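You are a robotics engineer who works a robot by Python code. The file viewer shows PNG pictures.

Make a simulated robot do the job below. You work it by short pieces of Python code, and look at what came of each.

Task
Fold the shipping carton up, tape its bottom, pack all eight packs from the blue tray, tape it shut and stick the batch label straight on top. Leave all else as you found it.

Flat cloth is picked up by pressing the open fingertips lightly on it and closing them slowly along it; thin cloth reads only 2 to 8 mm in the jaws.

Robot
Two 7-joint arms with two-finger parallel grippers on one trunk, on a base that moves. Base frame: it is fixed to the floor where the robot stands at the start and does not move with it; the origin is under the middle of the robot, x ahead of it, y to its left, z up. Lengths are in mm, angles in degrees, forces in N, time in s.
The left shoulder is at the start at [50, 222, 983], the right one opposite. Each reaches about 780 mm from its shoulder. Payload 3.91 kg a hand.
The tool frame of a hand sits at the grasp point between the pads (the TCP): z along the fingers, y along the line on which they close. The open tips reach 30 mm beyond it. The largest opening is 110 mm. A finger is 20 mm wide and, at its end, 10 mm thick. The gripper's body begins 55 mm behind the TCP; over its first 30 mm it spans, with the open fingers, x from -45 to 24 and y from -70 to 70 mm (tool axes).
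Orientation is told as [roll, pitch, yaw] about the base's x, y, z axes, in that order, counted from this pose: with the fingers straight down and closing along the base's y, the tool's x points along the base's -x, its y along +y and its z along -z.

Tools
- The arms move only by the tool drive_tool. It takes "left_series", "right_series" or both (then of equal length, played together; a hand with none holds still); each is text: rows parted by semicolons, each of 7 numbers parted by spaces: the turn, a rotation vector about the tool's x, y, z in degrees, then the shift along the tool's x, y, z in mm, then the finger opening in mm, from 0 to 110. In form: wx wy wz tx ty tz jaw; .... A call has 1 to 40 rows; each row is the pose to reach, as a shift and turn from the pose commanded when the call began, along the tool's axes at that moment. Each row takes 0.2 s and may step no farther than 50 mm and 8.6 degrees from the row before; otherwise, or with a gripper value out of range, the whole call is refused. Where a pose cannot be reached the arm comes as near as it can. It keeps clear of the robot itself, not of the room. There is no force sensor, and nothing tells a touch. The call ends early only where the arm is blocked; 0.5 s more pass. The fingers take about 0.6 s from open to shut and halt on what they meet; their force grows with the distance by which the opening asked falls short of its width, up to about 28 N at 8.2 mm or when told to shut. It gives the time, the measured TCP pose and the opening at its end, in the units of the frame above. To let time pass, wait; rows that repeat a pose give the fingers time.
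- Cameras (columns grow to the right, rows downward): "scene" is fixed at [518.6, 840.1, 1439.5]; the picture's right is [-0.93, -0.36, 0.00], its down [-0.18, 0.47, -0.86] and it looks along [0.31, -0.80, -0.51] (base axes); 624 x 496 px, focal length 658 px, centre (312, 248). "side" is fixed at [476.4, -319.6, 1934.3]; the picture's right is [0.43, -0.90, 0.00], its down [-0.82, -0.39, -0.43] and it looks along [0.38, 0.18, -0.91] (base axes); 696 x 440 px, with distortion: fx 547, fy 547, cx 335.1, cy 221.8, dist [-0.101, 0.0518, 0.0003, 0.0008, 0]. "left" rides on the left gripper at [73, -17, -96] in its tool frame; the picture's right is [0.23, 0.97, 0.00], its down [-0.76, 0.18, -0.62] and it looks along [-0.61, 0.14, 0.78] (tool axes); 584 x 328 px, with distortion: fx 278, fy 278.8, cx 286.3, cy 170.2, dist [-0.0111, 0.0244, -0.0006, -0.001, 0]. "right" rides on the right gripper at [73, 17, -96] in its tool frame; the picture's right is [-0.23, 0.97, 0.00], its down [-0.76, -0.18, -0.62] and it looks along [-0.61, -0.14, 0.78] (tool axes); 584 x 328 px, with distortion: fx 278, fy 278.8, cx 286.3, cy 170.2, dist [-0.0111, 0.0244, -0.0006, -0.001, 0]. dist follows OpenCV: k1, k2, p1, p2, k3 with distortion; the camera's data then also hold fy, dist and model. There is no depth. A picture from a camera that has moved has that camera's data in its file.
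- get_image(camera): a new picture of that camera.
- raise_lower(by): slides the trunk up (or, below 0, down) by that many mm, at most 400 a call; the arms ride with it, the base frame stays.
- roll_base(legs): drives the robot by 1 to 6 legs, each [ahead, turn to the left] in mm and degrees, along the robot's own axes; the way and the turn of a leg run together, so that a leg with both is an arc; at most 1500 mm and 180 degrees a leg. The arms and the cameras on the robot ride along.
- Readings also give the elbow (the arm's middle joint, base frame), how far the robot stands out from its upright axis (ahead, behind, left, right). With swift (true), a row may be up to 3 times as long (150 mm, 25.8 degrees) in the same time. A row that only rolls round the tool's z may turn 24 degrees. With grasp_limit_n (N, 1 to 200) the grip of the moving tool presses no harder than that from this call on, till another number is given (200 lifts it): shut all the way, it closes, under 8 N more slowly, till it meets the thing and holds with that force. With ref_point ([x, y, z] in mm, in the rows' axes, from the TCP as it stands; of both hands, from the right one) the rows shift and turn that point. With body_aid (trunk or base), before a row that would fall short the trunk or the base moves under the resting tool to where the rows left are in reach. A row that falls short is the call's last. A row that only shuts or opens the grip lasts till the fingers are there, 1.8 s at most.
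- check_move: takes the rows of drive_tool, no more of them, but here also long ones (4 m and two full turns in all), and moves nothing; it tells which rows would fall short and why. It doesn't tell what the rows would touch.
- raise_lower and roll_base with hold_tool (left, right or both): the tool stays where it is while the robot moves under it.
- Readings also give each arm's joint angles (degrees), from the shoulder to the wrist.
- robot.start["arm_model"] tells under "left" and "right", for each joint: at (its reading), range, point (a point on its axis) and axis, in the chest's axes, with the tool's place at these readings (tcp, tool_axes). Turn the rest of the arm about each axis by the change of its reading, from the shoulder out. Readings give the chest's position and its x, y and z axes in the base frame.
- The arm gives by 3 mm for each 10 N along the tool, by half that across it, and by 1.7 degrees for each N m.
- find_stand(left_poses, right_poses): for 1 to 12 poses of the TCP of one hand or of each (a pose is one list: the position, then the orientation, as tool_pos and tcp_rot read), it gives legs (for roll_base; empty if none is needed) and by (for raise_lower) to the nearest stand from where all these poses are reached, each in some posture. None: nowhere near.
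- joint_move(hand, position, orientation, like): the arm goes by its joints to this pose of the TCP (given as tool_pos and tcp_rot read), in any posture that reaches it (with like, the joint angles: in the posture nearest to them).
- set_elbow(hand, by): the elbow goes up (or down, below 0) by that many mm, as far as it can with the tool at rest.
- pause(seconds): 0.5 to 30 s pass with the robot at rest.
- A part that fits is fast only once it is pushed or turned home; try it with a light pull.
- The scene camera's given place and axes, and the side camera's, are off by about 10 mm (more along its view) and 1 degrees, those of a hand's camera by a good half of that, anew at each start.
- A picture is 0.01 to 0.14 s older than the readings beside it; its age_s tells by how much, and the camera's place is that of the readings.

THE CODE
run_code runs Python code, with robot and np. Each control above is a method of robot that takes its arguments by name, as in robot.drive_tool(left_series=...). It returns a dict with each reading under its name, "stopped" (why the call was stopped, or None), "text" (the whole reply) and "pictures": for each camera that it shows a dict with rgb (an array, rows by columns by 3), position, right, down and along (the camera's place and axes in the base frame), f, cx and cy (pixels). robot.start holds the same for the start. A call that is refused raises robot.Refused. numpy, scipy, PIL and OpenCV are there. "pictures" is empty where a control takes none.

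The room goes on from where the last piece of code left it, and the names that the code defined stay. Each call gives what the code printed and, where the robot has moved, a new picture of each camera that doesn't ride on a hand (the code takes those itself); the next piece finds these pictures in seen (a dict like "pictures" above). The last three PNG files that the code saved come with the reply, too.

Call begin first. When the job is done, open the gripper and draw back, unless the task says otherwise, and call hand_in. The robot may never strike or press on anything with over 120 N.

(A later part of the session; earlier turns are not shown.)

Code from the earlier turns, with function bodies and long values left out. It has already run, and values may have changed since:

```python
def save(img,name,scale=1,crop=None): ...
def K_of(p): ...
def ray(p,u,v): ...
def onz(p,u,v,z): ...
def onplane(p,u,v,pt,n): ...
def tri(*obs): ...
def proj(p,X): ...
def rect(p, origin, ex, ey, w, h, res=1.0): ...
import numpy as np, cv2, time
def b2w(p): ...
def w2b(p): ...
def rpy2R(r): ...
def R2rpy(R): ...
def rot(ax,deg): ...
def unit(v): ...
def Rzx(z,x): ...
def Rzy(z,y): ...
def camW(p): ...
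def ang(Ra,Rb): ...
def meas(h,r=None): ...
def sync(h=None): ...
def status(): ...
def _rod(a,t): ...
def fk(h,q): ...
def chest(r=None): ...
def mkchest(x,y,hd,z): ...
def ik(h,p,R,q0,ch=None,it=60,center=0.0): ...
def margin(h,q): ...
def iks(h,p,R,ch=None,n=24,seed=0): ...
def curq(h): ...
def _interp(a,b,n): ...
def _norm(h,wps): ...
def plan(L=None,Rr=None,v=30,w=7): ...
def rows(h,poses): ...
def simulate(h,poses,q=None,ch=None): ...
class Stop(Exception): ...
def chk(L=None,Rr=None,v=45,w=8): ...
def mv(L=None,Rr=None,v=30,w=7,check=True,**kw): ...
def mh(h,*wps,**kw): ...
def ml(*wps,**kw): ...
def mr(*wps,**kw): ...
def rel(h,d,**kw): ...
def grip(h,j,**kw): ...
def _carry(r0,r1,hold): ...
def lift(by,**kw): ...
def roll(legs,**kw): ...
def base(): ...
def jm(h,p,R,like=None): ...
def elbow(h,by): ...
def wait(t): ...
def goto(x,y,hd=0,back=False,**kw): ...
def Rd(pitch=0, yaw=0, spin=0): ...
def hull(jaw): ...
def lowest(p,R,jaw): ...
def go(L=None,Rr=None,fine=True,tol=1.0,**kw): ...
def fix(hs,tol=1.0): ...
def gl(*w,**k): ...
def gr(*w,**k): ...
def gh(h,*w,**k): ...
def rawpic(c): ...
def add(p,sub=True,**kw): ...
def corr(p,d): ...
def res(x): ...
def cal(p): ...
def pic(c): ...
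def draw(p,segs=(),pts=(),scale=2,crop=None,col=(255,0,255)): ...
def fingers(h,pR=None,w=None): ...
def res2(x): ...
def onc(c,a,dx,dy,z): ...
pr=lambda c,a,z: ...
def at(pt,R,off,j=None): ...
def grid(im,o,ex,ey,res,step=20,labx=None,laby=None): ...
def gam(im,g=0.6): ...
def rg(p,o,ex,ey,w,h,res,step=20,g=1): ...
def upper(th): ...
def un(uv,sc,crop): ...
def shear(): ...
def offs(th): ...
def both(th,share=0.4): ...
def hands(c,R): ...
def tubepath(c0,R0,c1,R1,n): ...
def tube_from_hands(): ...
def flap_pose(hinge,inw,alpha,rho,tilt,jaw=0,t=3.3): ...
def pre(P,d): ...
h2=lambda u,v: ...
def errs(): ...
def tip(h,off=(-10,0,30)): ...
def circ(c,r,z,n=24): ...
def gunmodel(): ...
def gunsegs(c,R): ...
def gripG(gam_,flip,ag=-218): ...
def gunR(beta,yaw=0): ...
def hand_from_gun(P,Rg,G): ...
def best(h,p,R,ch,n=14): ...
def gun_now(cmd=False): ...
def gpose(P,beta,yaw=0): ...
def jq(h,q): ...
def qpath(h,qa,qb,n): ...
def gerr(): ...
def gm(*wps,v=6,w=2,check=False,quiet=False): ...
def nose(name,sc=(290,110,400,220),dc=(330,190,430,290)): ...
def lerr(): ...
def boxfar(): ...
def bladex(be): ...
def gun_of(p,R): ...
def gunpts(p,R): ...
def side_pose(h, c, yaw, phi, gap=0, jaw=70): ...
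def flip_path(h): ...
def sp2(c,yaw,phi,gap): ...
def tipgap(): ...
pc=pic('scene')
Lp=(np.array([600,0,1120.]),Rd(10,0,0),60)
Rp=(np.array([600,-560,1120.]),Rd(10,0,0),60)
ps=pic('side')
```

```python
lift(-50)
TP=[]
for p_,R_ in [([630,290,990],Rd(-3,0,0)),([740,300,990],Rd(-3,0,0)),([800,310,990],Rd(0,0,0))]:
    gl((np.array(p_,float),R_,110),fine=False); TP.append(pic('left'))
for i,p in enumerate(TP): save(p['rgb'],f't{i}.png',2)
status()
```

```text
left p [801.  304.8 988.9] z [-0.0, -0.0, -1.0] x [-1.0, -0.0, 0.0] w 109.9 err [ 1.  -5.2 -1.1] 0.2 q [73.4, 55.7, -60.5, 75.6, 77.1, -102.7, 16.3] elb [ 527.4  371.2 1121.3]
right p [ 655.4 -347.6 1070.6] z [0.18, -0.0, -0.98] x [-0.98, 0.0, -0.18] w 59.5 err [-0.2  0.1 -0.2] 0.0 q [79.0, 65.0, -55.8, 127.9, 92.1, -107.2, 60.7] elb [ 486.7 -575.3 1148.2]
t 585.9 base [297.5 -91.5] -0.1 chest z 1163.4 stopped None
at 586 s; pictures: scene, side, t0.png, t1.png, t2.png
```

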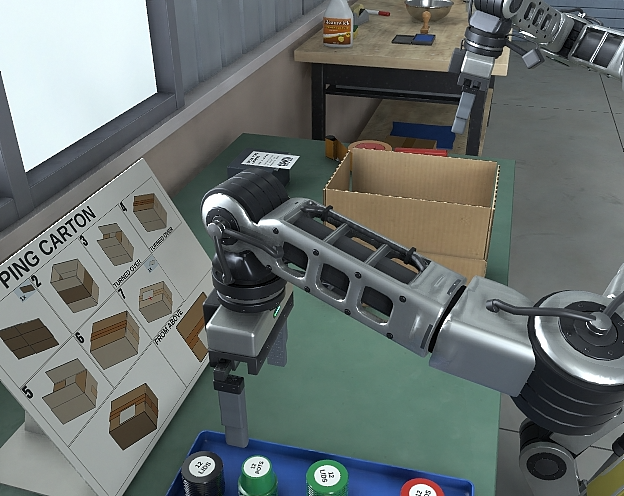

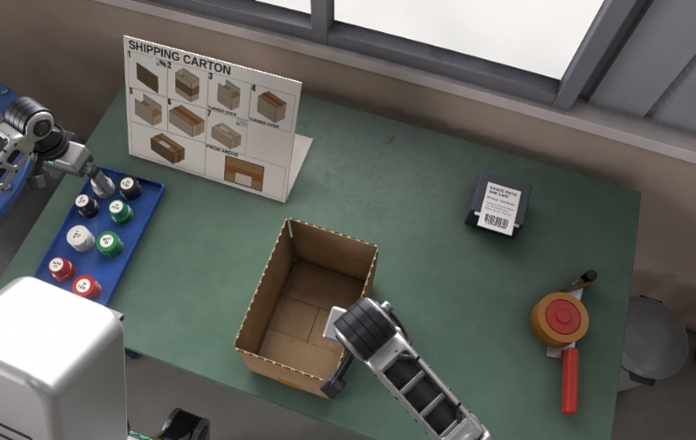

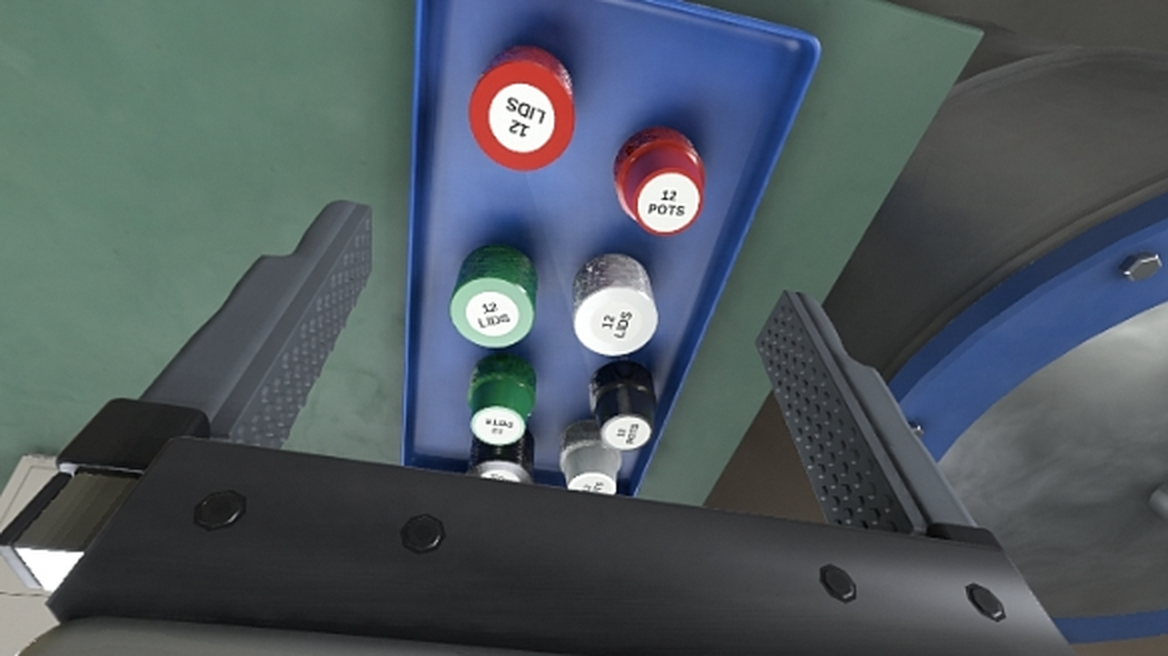

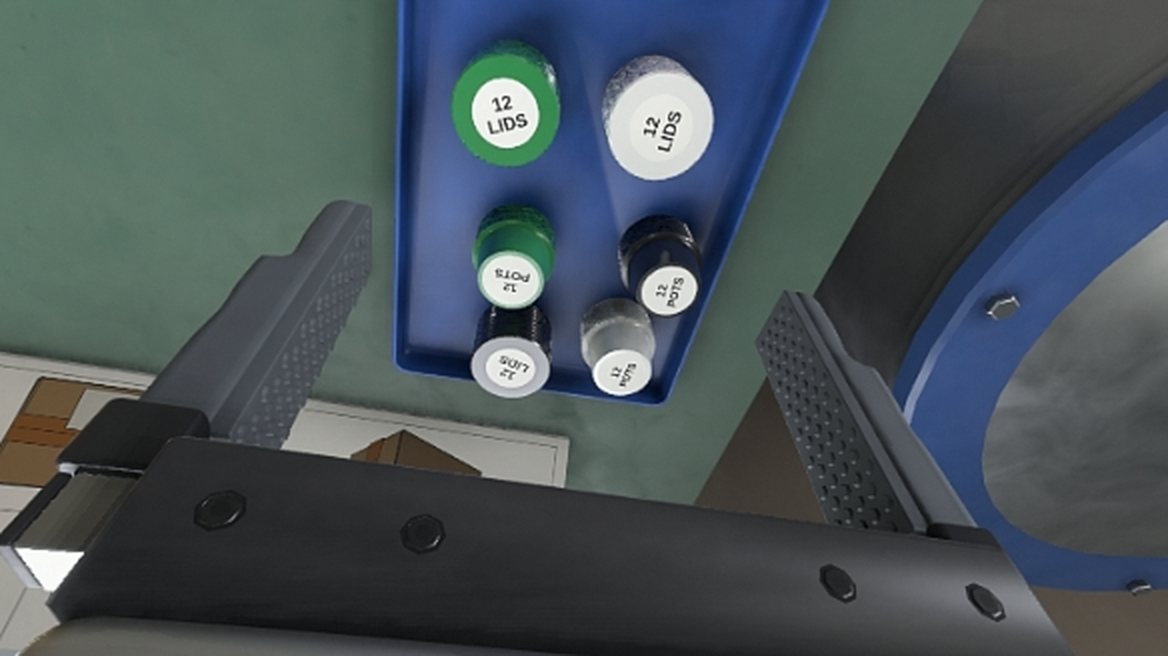

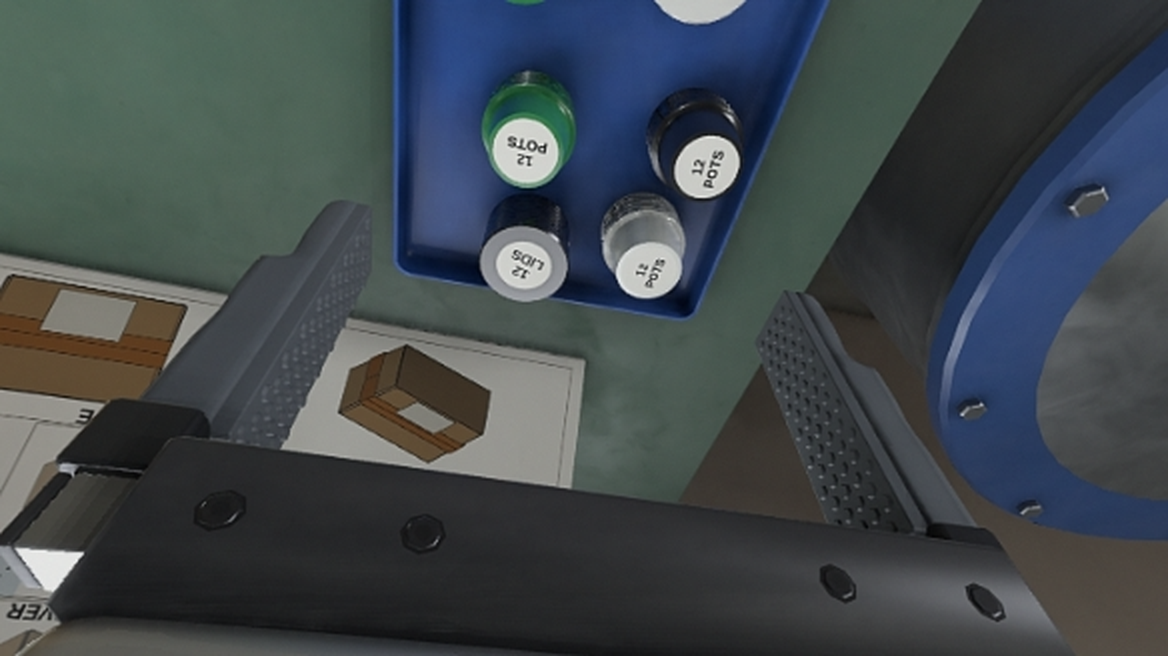

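```python
h2_=lambda U,V:((U+.5)/2-.5,(V+.5)/2-.5)
ps=pic('side');pc=pic('scene')
OB=dict(redL=[(TP[0],523,117)],redP=[(TP[0],667,202)],grL=[(TP[0],492,314),(TP[1],505,113)],whL=[(TP[0],616,322),(TP[1],661,127)],
 grP=[(TP[0],497,425),(TP[1],511,279),(TP[2],526,151)],blP=[(TP[0],626,433),(TP[1],668,290),(TP[2],707,166)],whP=[(TP[1],622,373),(TP[2],649,270)],blL=[(TP[1],510,366),(TP[2],524,265)])
for k,o in OB.items():
    if len(o)>1: print(k,tri(*[(p,*h2_(u,v)) for p,u,v in o]))
Rv=Rd(35,90,0)
print(lowest(np.array([740,130,900.]),Rv,110))
gl((np.array([760,150,1000.]),Rd(10,45,0),110),(np.array([740,130,900.]),Rd(25,90,0),110),fine=False)
pv=pic('left'); save(pv['rgb'],'v.png',2); status()
```

```text
grL (array([737.1, 270.6, 821.9]), [0.2, 0.2])
whL (array([727.3, 342.6, 821.4]), [0.3, 0.3])
grP (array([818.3, 287. , 828.5]), [1.0, 0.3, 0.7])
blP (array([804.8, 371.1, 831.7]), [0.9, 0.3, 1.1])
whP (array([863.7, 362. , 834.5]), [0.3, 0.3])
blL (array([886.8, 297.5, 816.3]), [0.4, 0.4])
[795.  139.  869.7]
left p [740.  132.2 899.1] z [0.0, 0.43, -0.9] x [0.01, -0.9, -0.43] w 109.9 err [-0.   2.2 -0.9] 0.5 q [73.2, 37.3, -85.4, 99.0, 63.5, -108.5, 150.3] elb [ 589.9  297.7 1093.5]
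right p [ 655.7 -347.8 1070.5] z [0.18, -0.0, -0.98] x [-0.98, 0.0, -0.18] w 59.5 err [ 0.2 -0.1 -0.3] 0.0 q [79.0, 65.0, -55.8, 127.9, 92.1, -107.2, 60.7] elb [ 487.6 -574.3 1147.6]
t 589.0 base [297.5 -91.5] -0.1 chest z 1163.8 stopped None
at 589 s; pictures: scene, side, v.png
```

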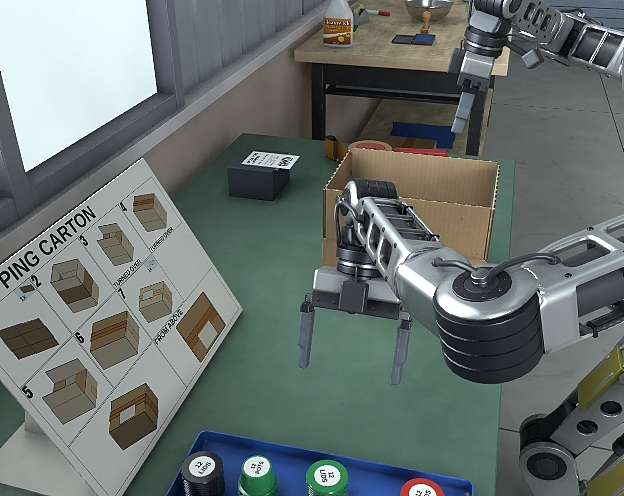

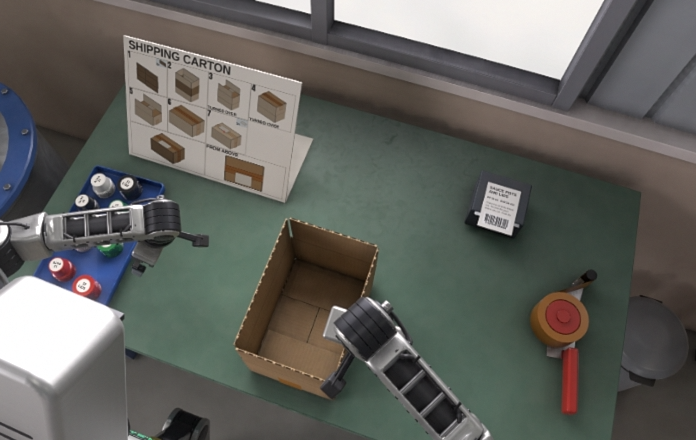

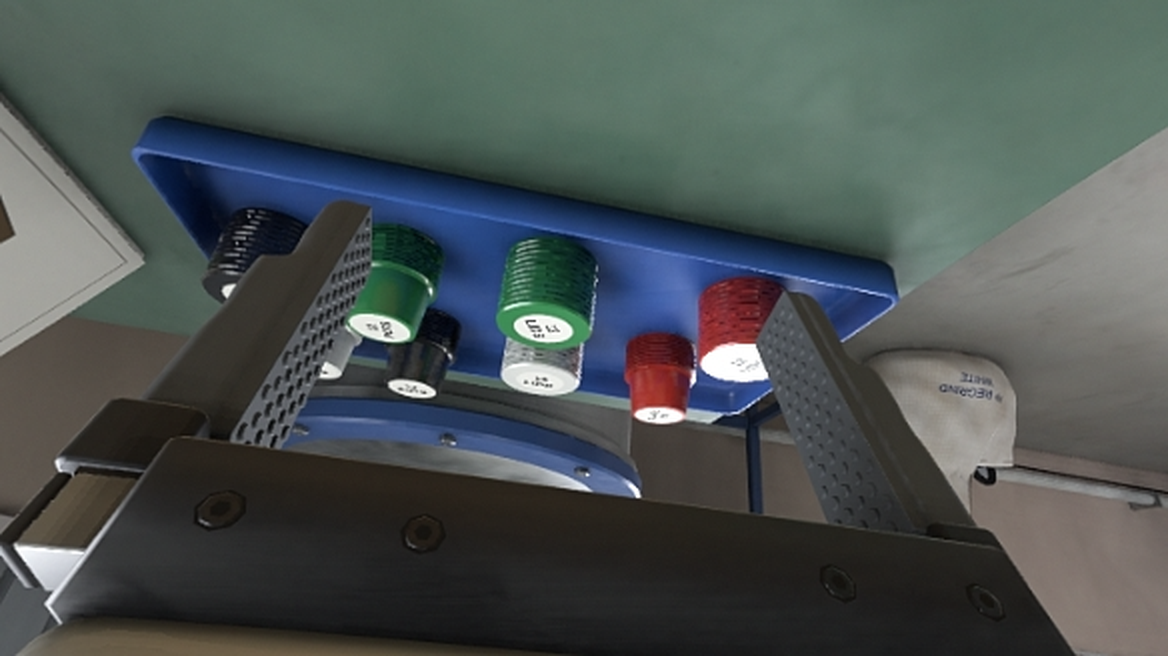

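```python
OB['grL'].append((pv,543,328));OB['grP'].append((pv,380,327));OB['blP'].append((pv,412,387));OB['redP'].append((pv,659,415));OB['whL'].append((pv,539,381));OB['redL'].append((pv,741,362))
PK={}
for k,o in OB.items():
    r=tri(*[(p,*h2_(u,v)) for p,u,v in o]);PK[k]=r[0];print(k,r)
ex=np.array([1,0,0.]);ey=np.array([0,-1,0.])
save(rg(TP[0],np.array([590,410,822.]),ex,ey,200,200,0.25,10),'a.png')
save(rg(TP[2],np.array([750,420,822.]),ex,ey,200,200,0.25,10),'b.png')
save(rg(pv,np.array([600,287,860.]),ex,np.array([0,0,-1.]),320,100,0.25,10),'c.png')
```

```text
redL (array([627.2, 269.4, 820. ]), [1.3, 1.3])
redP (array([647.3, 345.5, 829.7]), [0.1, 0.1])
grL (array([737.2, 270.6, 821.8]), [0.2, 0.2, 0.0])
whL (array([727.5, 342.6, 821.5]), [0.4, 0.3, 0.4])
grP (array([817.8, 287. , 829.6]), [1.1, 0.3, 0.7, 0.4])
blP (array([806. , 371.8, 829.5]), [1.0, 0.2, 1.3, 0.3])
whP (array([863.7, 362. , 834.5]), [0.3, 0.3])
blL (array([886.8, 297.5, 816.3]), [0.4, 0.4])
at 589 s; pictures: a.png, b.png, c.png
```

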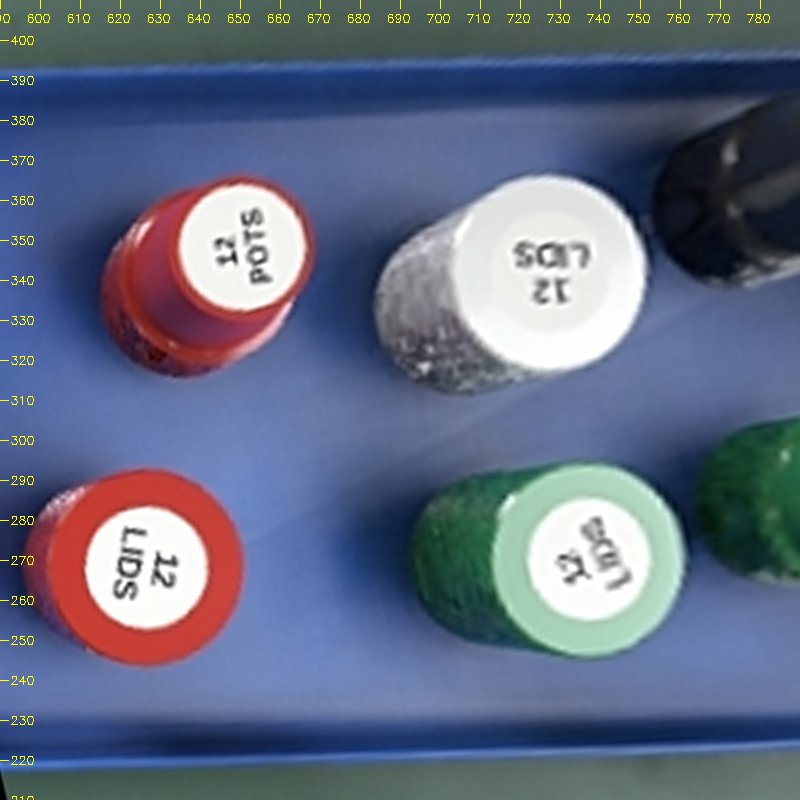

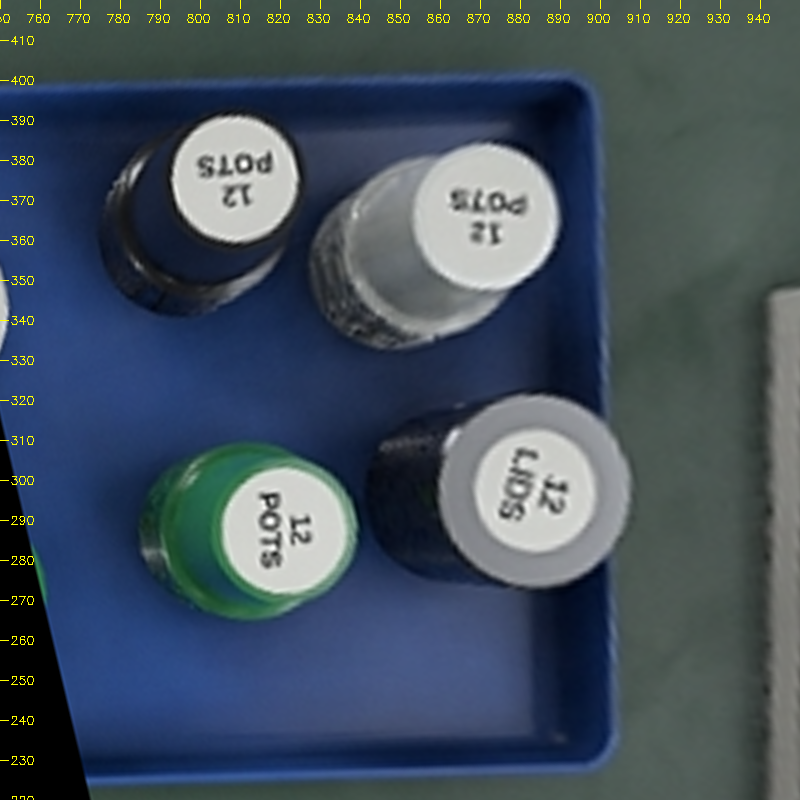

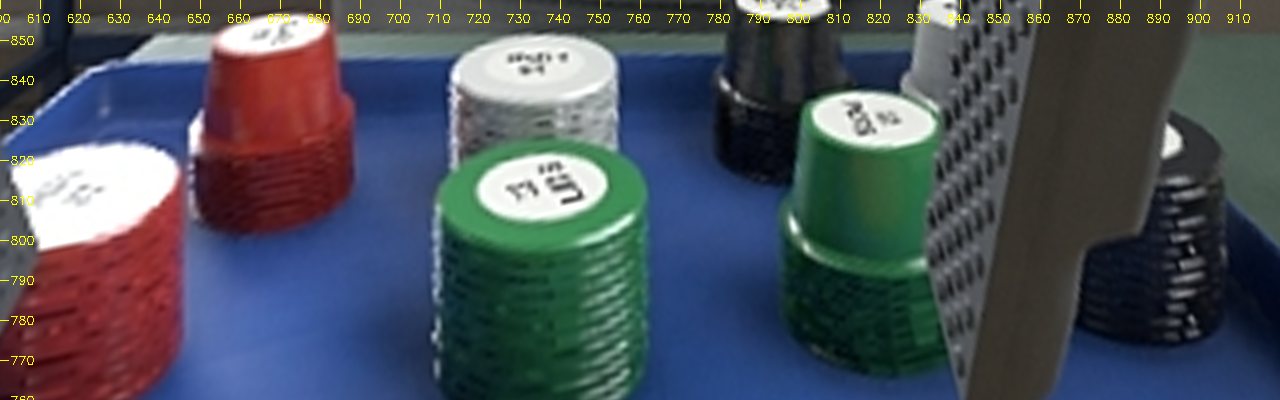

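```python
PK['whP']=onz(TP[2],*h2_(649,270),829.6);PK['blL']=onz(TP[2],*h2_(524,265),821.5);PK['redL']=onz(TP[0],*h2_(523,117),821.5)
print({k:np.round(v,1).tolist() for k,v in PK.items()})
go(L=[(np.array([740,100,1000.]),Rd(10,45,0),60),(np.array([700,60,1080.]),Rd(0,0,0),40)],Rr=[(np.array([600,-470,1100.]),Rd(15,0,0),60)],fine=False)
ps=pic('side');pc=pic('scene')
save(rg(ps,np.array([560,-100,994.]),ex,ey,320,250,0.35),'d.png')
save(rg(pc,np.array([560,-134,1010.]),ex,np.array([0,0,-1.]),320,250,0.35),'s.png')
status()
```

```text
{'redL': [625.7, 268.7, 821.5], 'redP': [647.3, 345.5, 829.7], 'grL': [737.2, 270.6, 821.8], 'whL': [727.5, 342.6, 821.5], 'grP': [817.8, 287.0, 829.6], 'blP': [806.0, 371.8, 829.5], 'whP': [866.5, 363.7, 829.6], 'blL': [883.6, 297.7, 821.5]}
left p [ 701.1   61.6 1080.1] z [0.0, 0.0, -1.0] x [-1.0, 0.01, -0.0] w 40.0 err [1.1 1.6 0.1] 0.5 q [98.7, 41.5, -79.3, 108.2, 101.4, -103.4, 68.3] elb [ 581.4  313.9 1201. ]
right p [ 601.7 -469.7 1100.5] z [0.26, -0.0, -0.97] x [-0.97, -0.0, -0.26] w 59.5 err [1.7 0.3 0.5] 0.2 q [76.1, 98.4, -48.4, 129.7, 101.4, -97.3, 33.3] elb [ 321.9 -608.2 1177.7]
t 592.2 base [297.5 -91.5] -0.1 chest z 1161.3 stopped None
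at 592 s; pictures: scene, side, d.png, s.png
```

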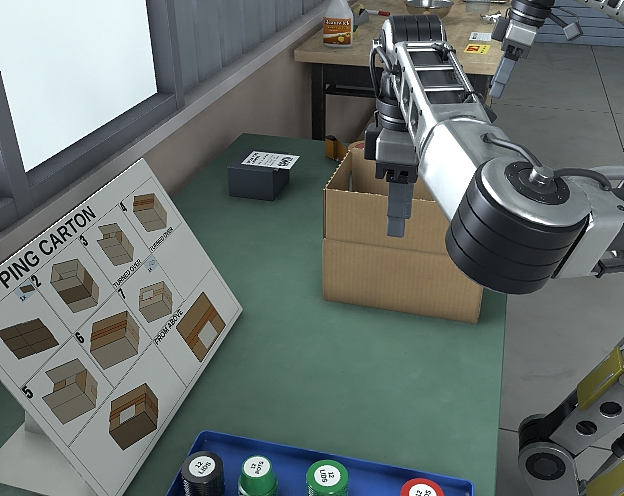

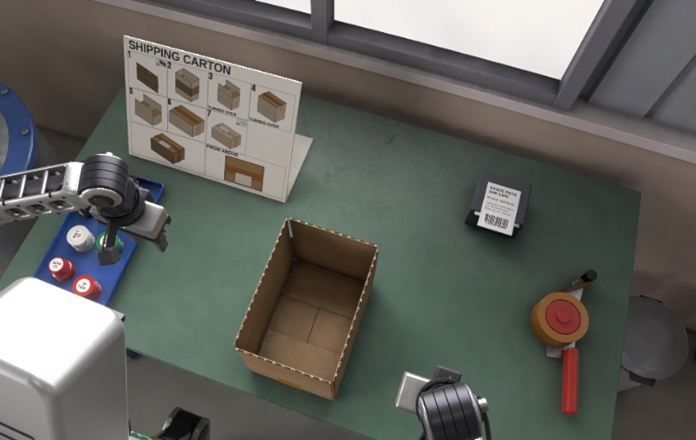

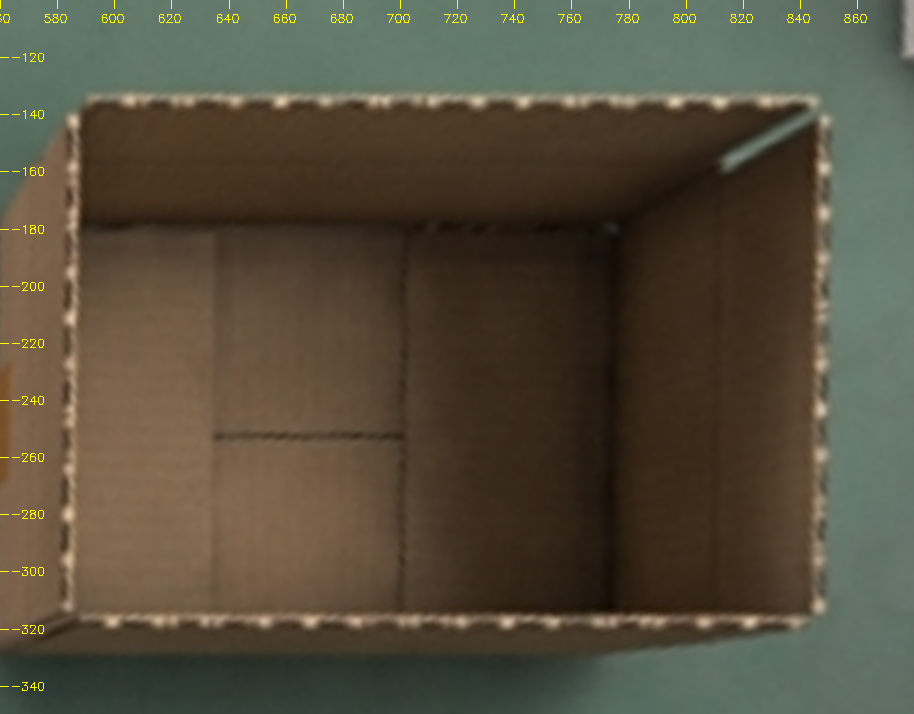

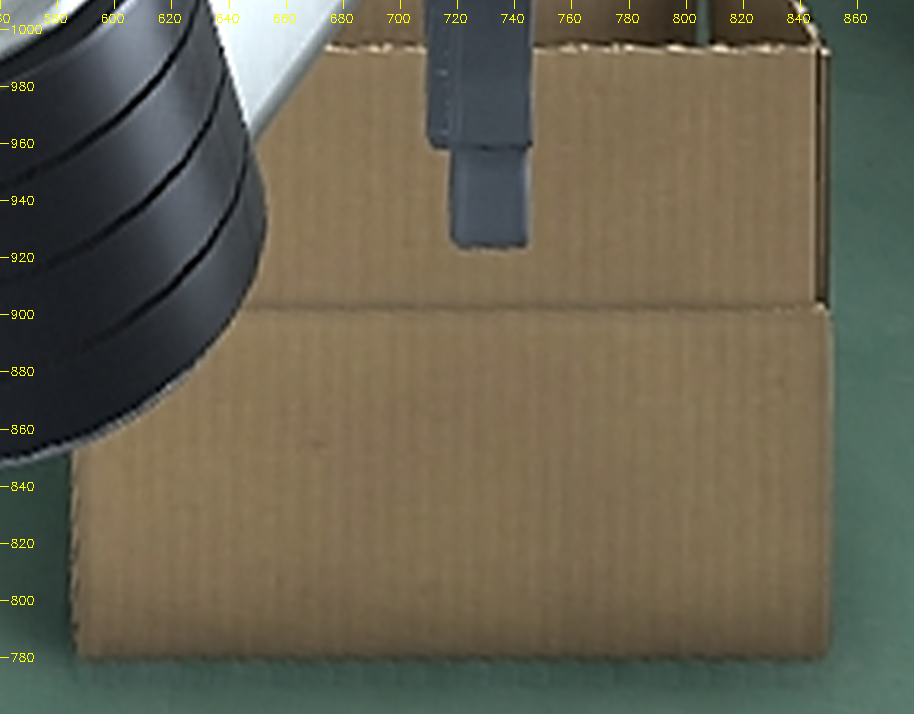

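```python
lift(45)
R0_=Rd(0,0,0)
print(chk(L=[(np.array([717,-135,1060.]),R0_,30),(np.array([717,-135,965.]),R0_,30),(np.array([717,0,965.]),R0_,30)]))
gl((np.array([717,-135,1045.]),R0_,30))
gl((np.array([717,-135,962.]),R0_,30),v=12)
pl=pic('left'); save(pl['rgb'],'l.png',2)
grip('left',0); status()
```

```text
every row is in reach
left p [ 717.  -136.4  962.3] z [-0.0, 0.0, -1.0] x [-1.0, 0.0, 0.0] w 3.2 err [-0.  -1.4  0.3] 0.1 q [83.9, 6.2, -93.1, 85.0, 84.3, -85.7, 79.3] elb [ 644.1  139.7 1175. ]
right p [ 601.6 -471.1 1145.5] z [0.26, -0.0, -0.97] x [-0.97, -0.0, -0.26] w 59.5 err [-0.2  0.   0.2] 0.1 q [76.7, 98.5, -49.3, 129.8, 101.2, -97.0, 33.2] elb [ 322.9 -609.4 1225.7]
t 599.7 base [297.5 -91.5] -0.1 chest z 1207.6 stopped None
at 600 s; pictures: scene, side, l.png
```

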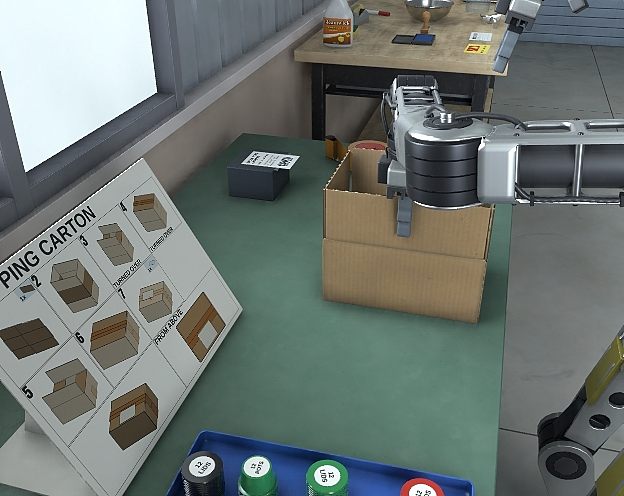

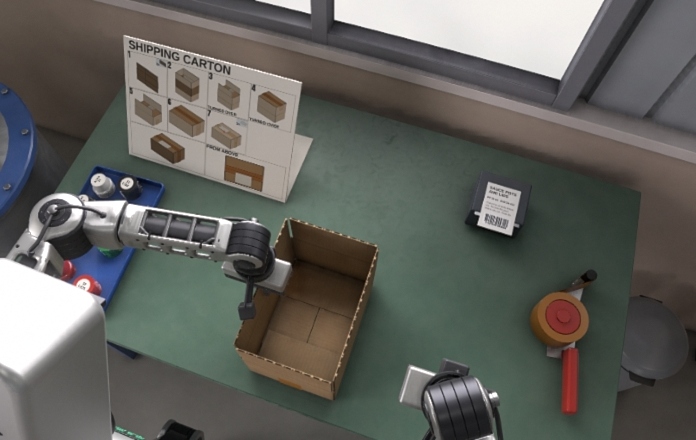

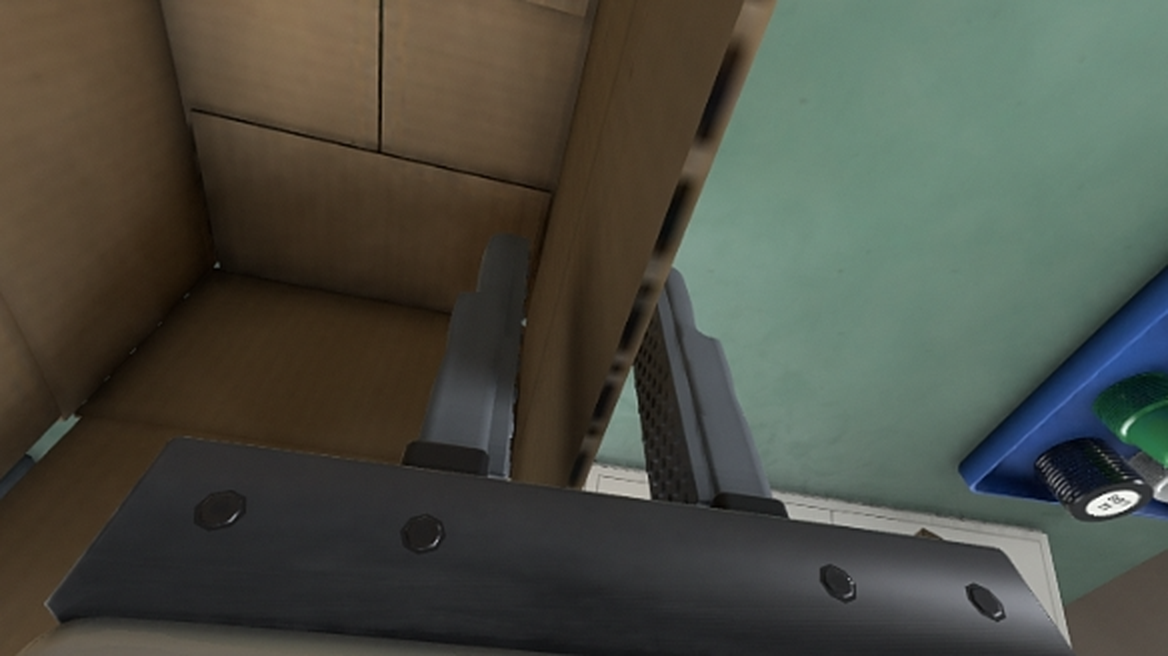

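```python
ml((np.array([717,-135,965.]),R0_,0),v=3,check=False)
ml((np.array([717,0,965.]),R0_,0),v=8,check=False); print(meas('left')[0])
ml((np.array([717,0,962.]),R0_,0),v=2,check=False); print(meas('left')[0])
grip('left',30)
gl((np.array([717,0,1060.]),R0_,30),(np.array([700,250,1060.]),Rd(18,0,0),56),fine=False)
ps=pic('side');pc=pic('scene')
save(rg(ps,np.array([560,35,994.]),ex,ey,320,250,0.35),'d.png')
status()
```

```text
[717.6  -0.1 965.3]
[716.8  -0.4 962.3]
left p [ 701.   250.8 1058.5] z [0.31, -0.0, -0.95] x [-0.95, 0.01, -0.31] w 56.0 err [ 1.   0.8 -1.5] 0.5 q [91.9, 81.8, -85.7, 122.1, 81.8, -81.2, 40.6] elb [ 410.1  422.1 1214. ]
right p [ 601.6 -471.1 1145.6] z [0.26, -0.0, -0.97] x [-0.97, -0.0, -0.26] w 59.5 err [-0.2  0.   0.3] 0.1 q [78.5, 98.5, -51.2, 129.9, 100.9, -97.0, 33.2] elb [ 322.2 -607.4 1227.2]
t 608.5 base [297.5 -91.5] -0.1 chest z 1209.0 stopped None
at 608 s; pictures: scene, side, d.png
```

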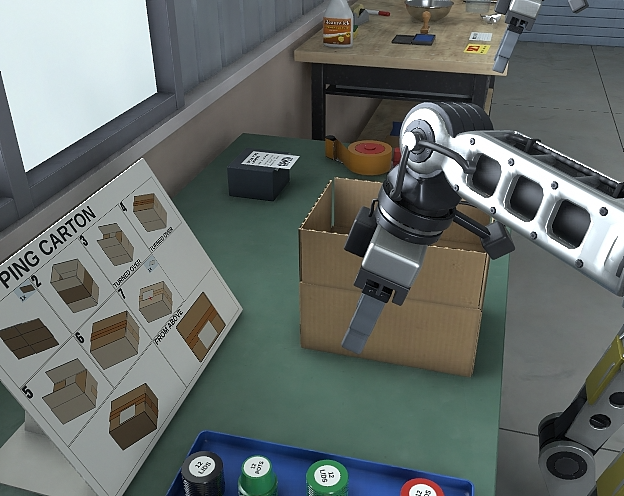

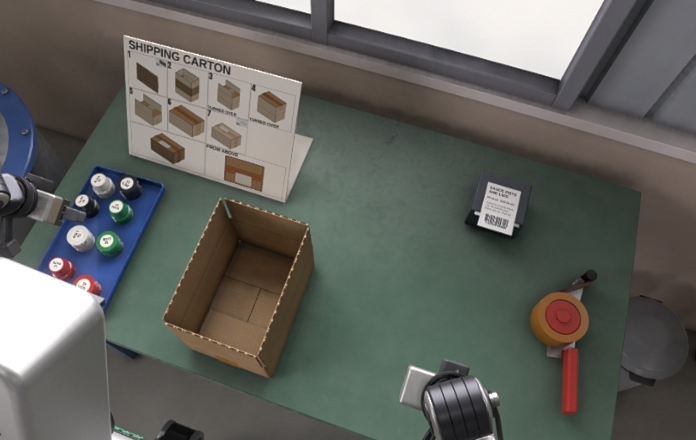

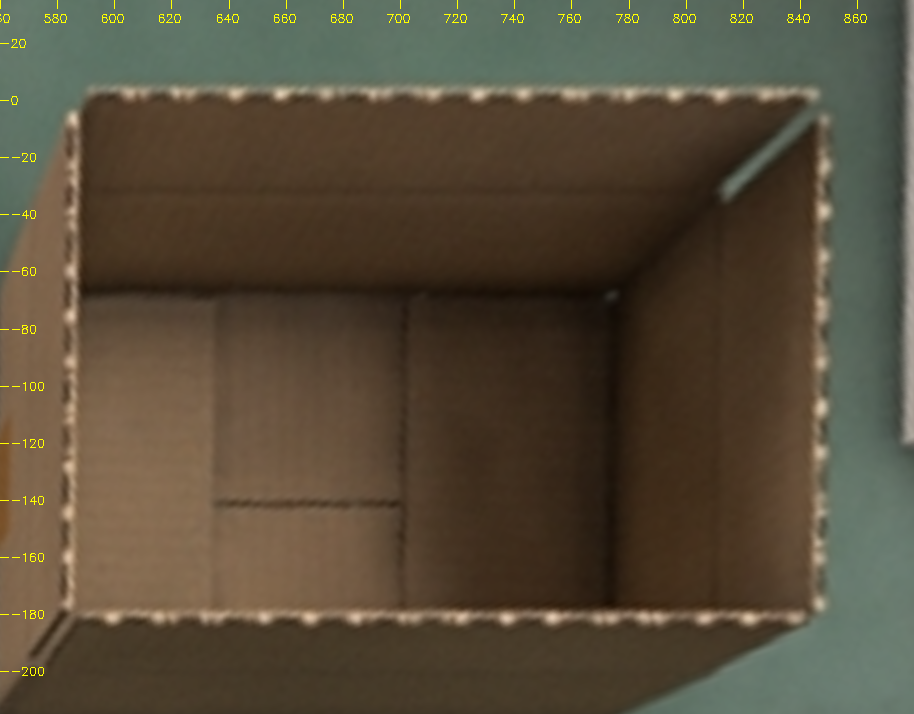

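```python
BX=np.array([717,-90.3]); PIT=18; OFFP=np.array([0,0,19.])
def gz(nm): return (807 if nm.endswith('P') else 802)+11*np.cos(np.radians(PIT))
def jopen(nm): return 52 if nm.endswith('P') else 60
def ppose(x,y,z,yaw,j): return at(np.array([x,y,z],float),Rd(PIT,yaw,0),OFFP,j)
def above(nm,dz=45):
    c=PK[nm]
    gl(ppose(c[0],c[1],gz(nm)+130,0,jopen(nm)),ppose(c[0],c[1],gz(nm)+dz,0,jopen(nm)),v=40)
    pl=pic('left'); return pl
def take(nm):
    c=PK[nm]
    gl(ppose(c[0],c[1],gz(nm),0,jopen(nm)),v=12)
    grip('left',0,grasp_limit_n=10)
    return meas('left')[0]
print(ppose(0,0,0,0,0))
pl=above('grP')
c=PK['grP']
save(draw(pl,[circ(c[:2],17.5,829.6),circ(c[:2],23,801.5)],scale=2),'l.png'); status()
```

```text
(array([-5.9,  0. , 18.1]), array([[-1. ,  0. ,  0.3],
       [ 0. ,  1. ,  0. ],
       [-0.3,  0. , -1. ]]), 0)
left p [810.6 286.8 880.4] z [0.31, 0.0, -0.95] x [-0.95, -0.0, -0.31] w 51.5 err [-1.3 -0.2 -0.1] 0.4 q [72.9, 61.8, -94.2, 85.4, 73.4, -54.0, 30.2] elb [ 501.6  385.1 1160.9]
right p [ 601.6 -471.1 1145.5] z [0.26, -0.0, -0.97] x [-0.97, -0.0, -0.26] w 59.5 err [-0.2  0.   0.2] 0.0 q [78.5, 98.5, -51.2, 129.9, 100.9, -97.0, 33.2] elb [ 322.2 -607.4 1227.2]
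t 610.9 base [297.5 -91.5] -0.1 chest z 1209.1 stopped None
at 611 s; pictures: scene, side, l.png
```

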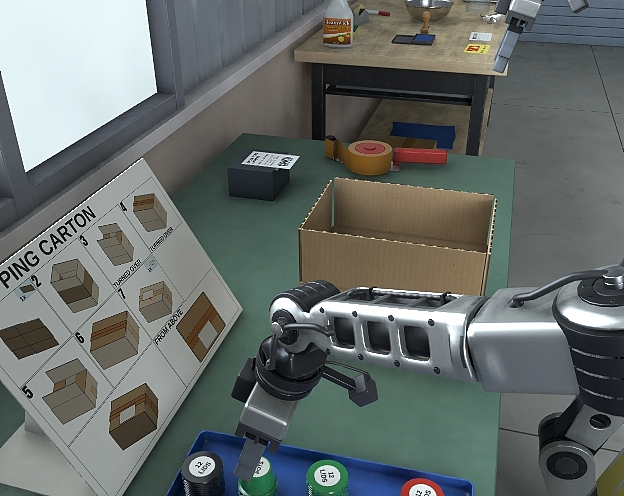

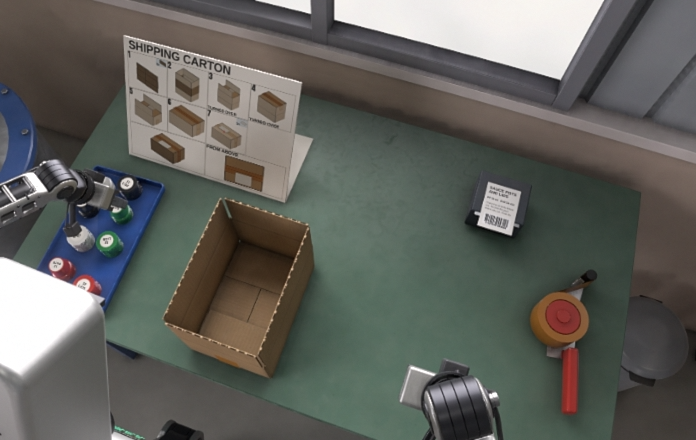

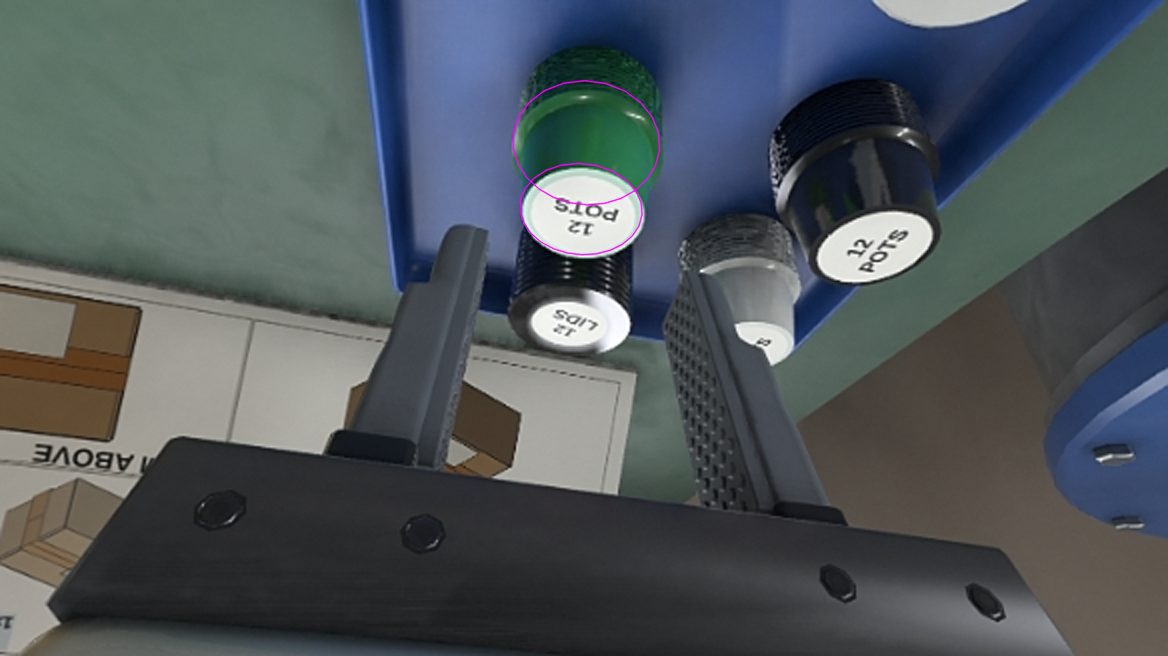

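```python
PK['grP']=PK['grP']+[1,0.5,0]
pk=take('grP'); print(pk); status()
p0=pic('left')
c=PK['grP']
gl(ppose(c[0],c[1],gz('grP')+60,0,0),v=15,fine=False)
p1=pic('left'); status()
save(np.hstack([p0['rgb'][40:260,170:400],p1['rgb'][40:260,170:400]]),'l.png',3)
```

```text
[814.  288.4 834.9]
left p [814.  288.4 834.9] z [0.31, 0.0, -0.95] x [-0.95, 0.0, -0.31] w 45.7 err [ 1.   0.9 -0.6] 0.3 q [67.8, 57.9, -94.6, 78.7, 73.3, -48.7, 28.0] elb [ 509.9  370.6 1139.1]
right p [ 601.6 -471.1 1145.5] z [0.26, -0.0, -0.97] x [-0.97, -0.0, -0.26] w 59.5 err [-0.2  0.   0.2] 0.0 q [78.5, 98.5, -51.2, 129.9, 100.9, -97.0, 33.2] elb [ 322.2 -607.4 1227.2]
t 613.7 base [297.5 -91.5] -0.1 chest z 1209.1 stopped None
left p [813.7 287.7 897.4] z [0.31, 0.0, -0.95] x [-0.95, 0.0, -0.31] w 45.7 err [0.8 0.2 1.9] 0.3 q [75.4, 62.5, -94.2, 86.0, 75.5, -56.4, 28.3] elb [ 497.7  384.6 1167.1]
right p [ 601.6 -471.  1145.5] z [0.26, -0.0, -0.97] x [-0.97, -0.0, -0.26] w 59.5 err [-0.2  0.1  0.2] 0.0 q [78.6, 98.3, -51.0, 129.8, 101.0, -97.3, 33.3] elb [ 320.9 -612.  1224.8]
t 615.2 base [297.5 -91.5] -0.1 chest z 1207.3 stopped None
at 615 s; pictures: scene, side, l.png
```

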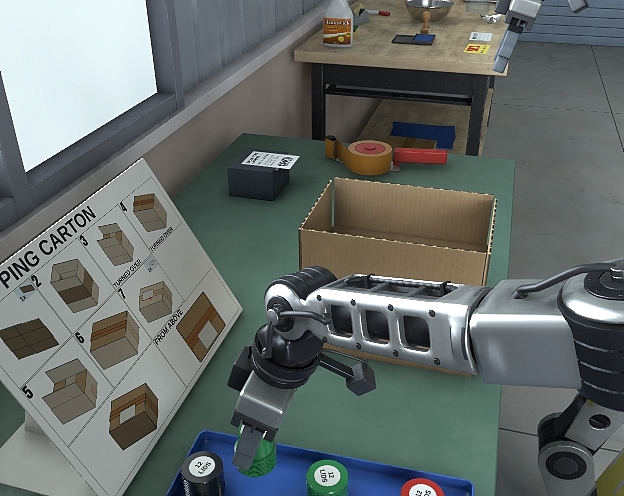

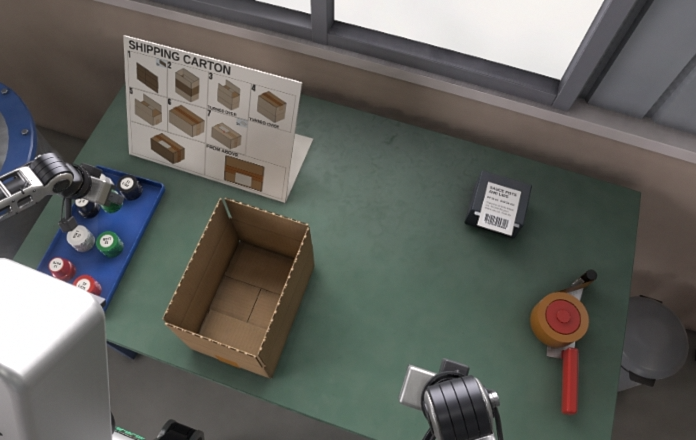

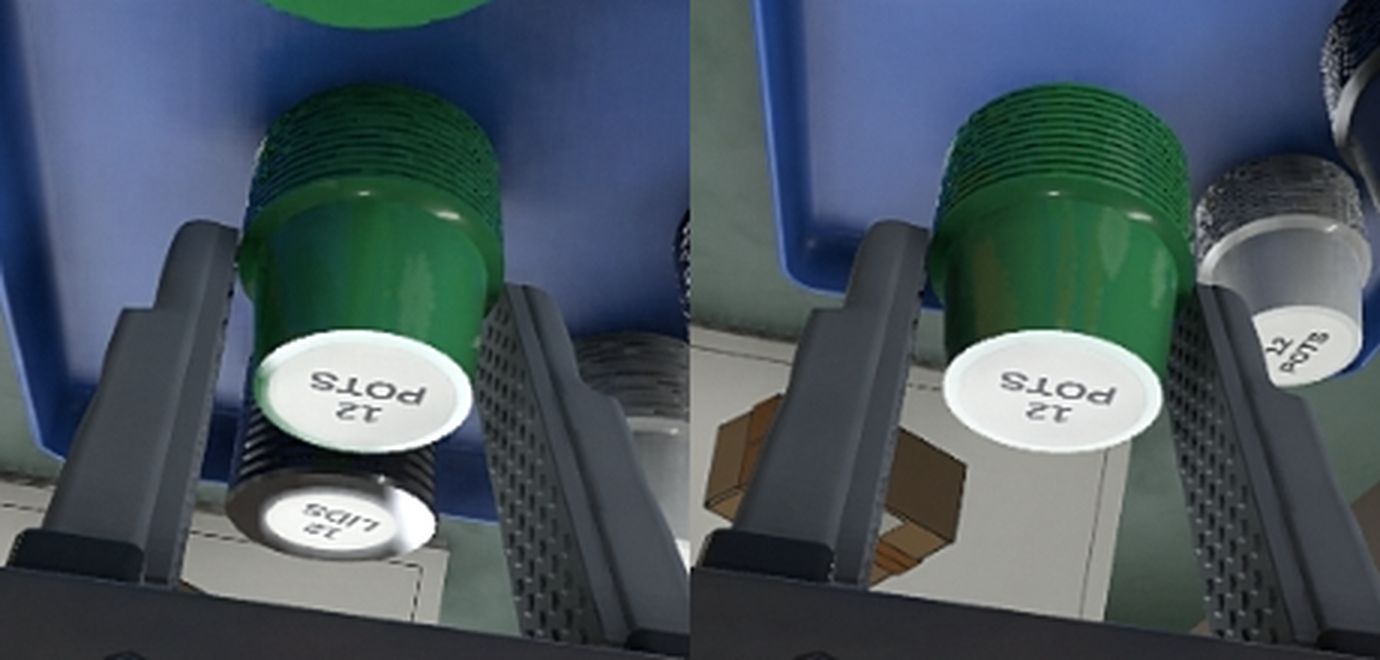

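```python
def jopen(nm): return 57 if nm.endswith('P') else 60
ZH=1058
def carry(nm,dx,dy,yaw):
    p,R=meas('left')[:2]; g=p+R@OFFP
    W=[ppose(g[0]-10,g[1]-5,ZH-30,0,0)]
    a=np.array([g[0]-10,g[1]-5]);b=BX+[dx,dy]
    n=max(2,int(abs(yaw)/30))
    for i in range(1,n+1):
        xy=a+(b-a)*i/n; W.append(ppose(xy[0],xy[1],ZH,yaw*i/n,0))
    gl(*W,v=35,w=7)
def down(nm,dx,dy,yaw,dz,v=15,fine=True):
    b=BX+[dx,dy]
    gl(ppose(b[0],b[1],gz(nm)+dz,yaw,0),v=v,fine=fine)
carry('grP',76,0,0); status()
down('grP',76,0,0,90); status()
pl=pic('left'); save(pl['rgb'],'l.png',2)
```

```text
left p [ 788.4  -90.3 1076. ] z [0.31, -0.0, -0.95] x [-0.95, 0.0, -0.31] w 45.7 err [ 1.3 -0.  -0.1] 0.2 q [95.2, 14.3, -87.4, 90.0, 77.5, -89.3, 75.5] elb [ 639.1  182.3 1234. ]
right p [ 601.6 -471.  1145.5] z [0.26, -0.0, -0.97] x [-0.97, -0.0, -0.26] w 59.5 err [-0.2  0.1  0.2] 0.0 q [81.1, 98.0, -53.3, 129.8, 100.8, -97.7, 33.4] elb [ 322.  -609.3 1221.6]
t 619.5 base [297.5 -91.5] -0.1 chest z 1207.4 stopped None
left p [788.2 -89.9 924. ] z [0.31, -0.0, -0.95] x [-0.95, 0.0, -0.31] w 45.7 err [ 1.1  0.4 -1.5] 0.1 q [81.7, 13.2, -98.9, 87.2, 64.1, -74.9, 79.6] elb [ 639.9  179.  1162.8]
right p [ 601.7 -471.  1145.5] z [0.26, -0.0, -0.97] x [-0.97, -0.0, -0.26] w 59.5 err [-0.1  0.1  0.2] 0.1 q [78.4, 98.5, -51.2, 130.0, 100.9, -96.9, 33.2] elb [ 319.9 -608.6 1226.7]
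t 622.6 base [297.5 -91.5] -0.1 chest z 1209.5 stopped None
at 623 s; pictures: scene, side, l.png
```

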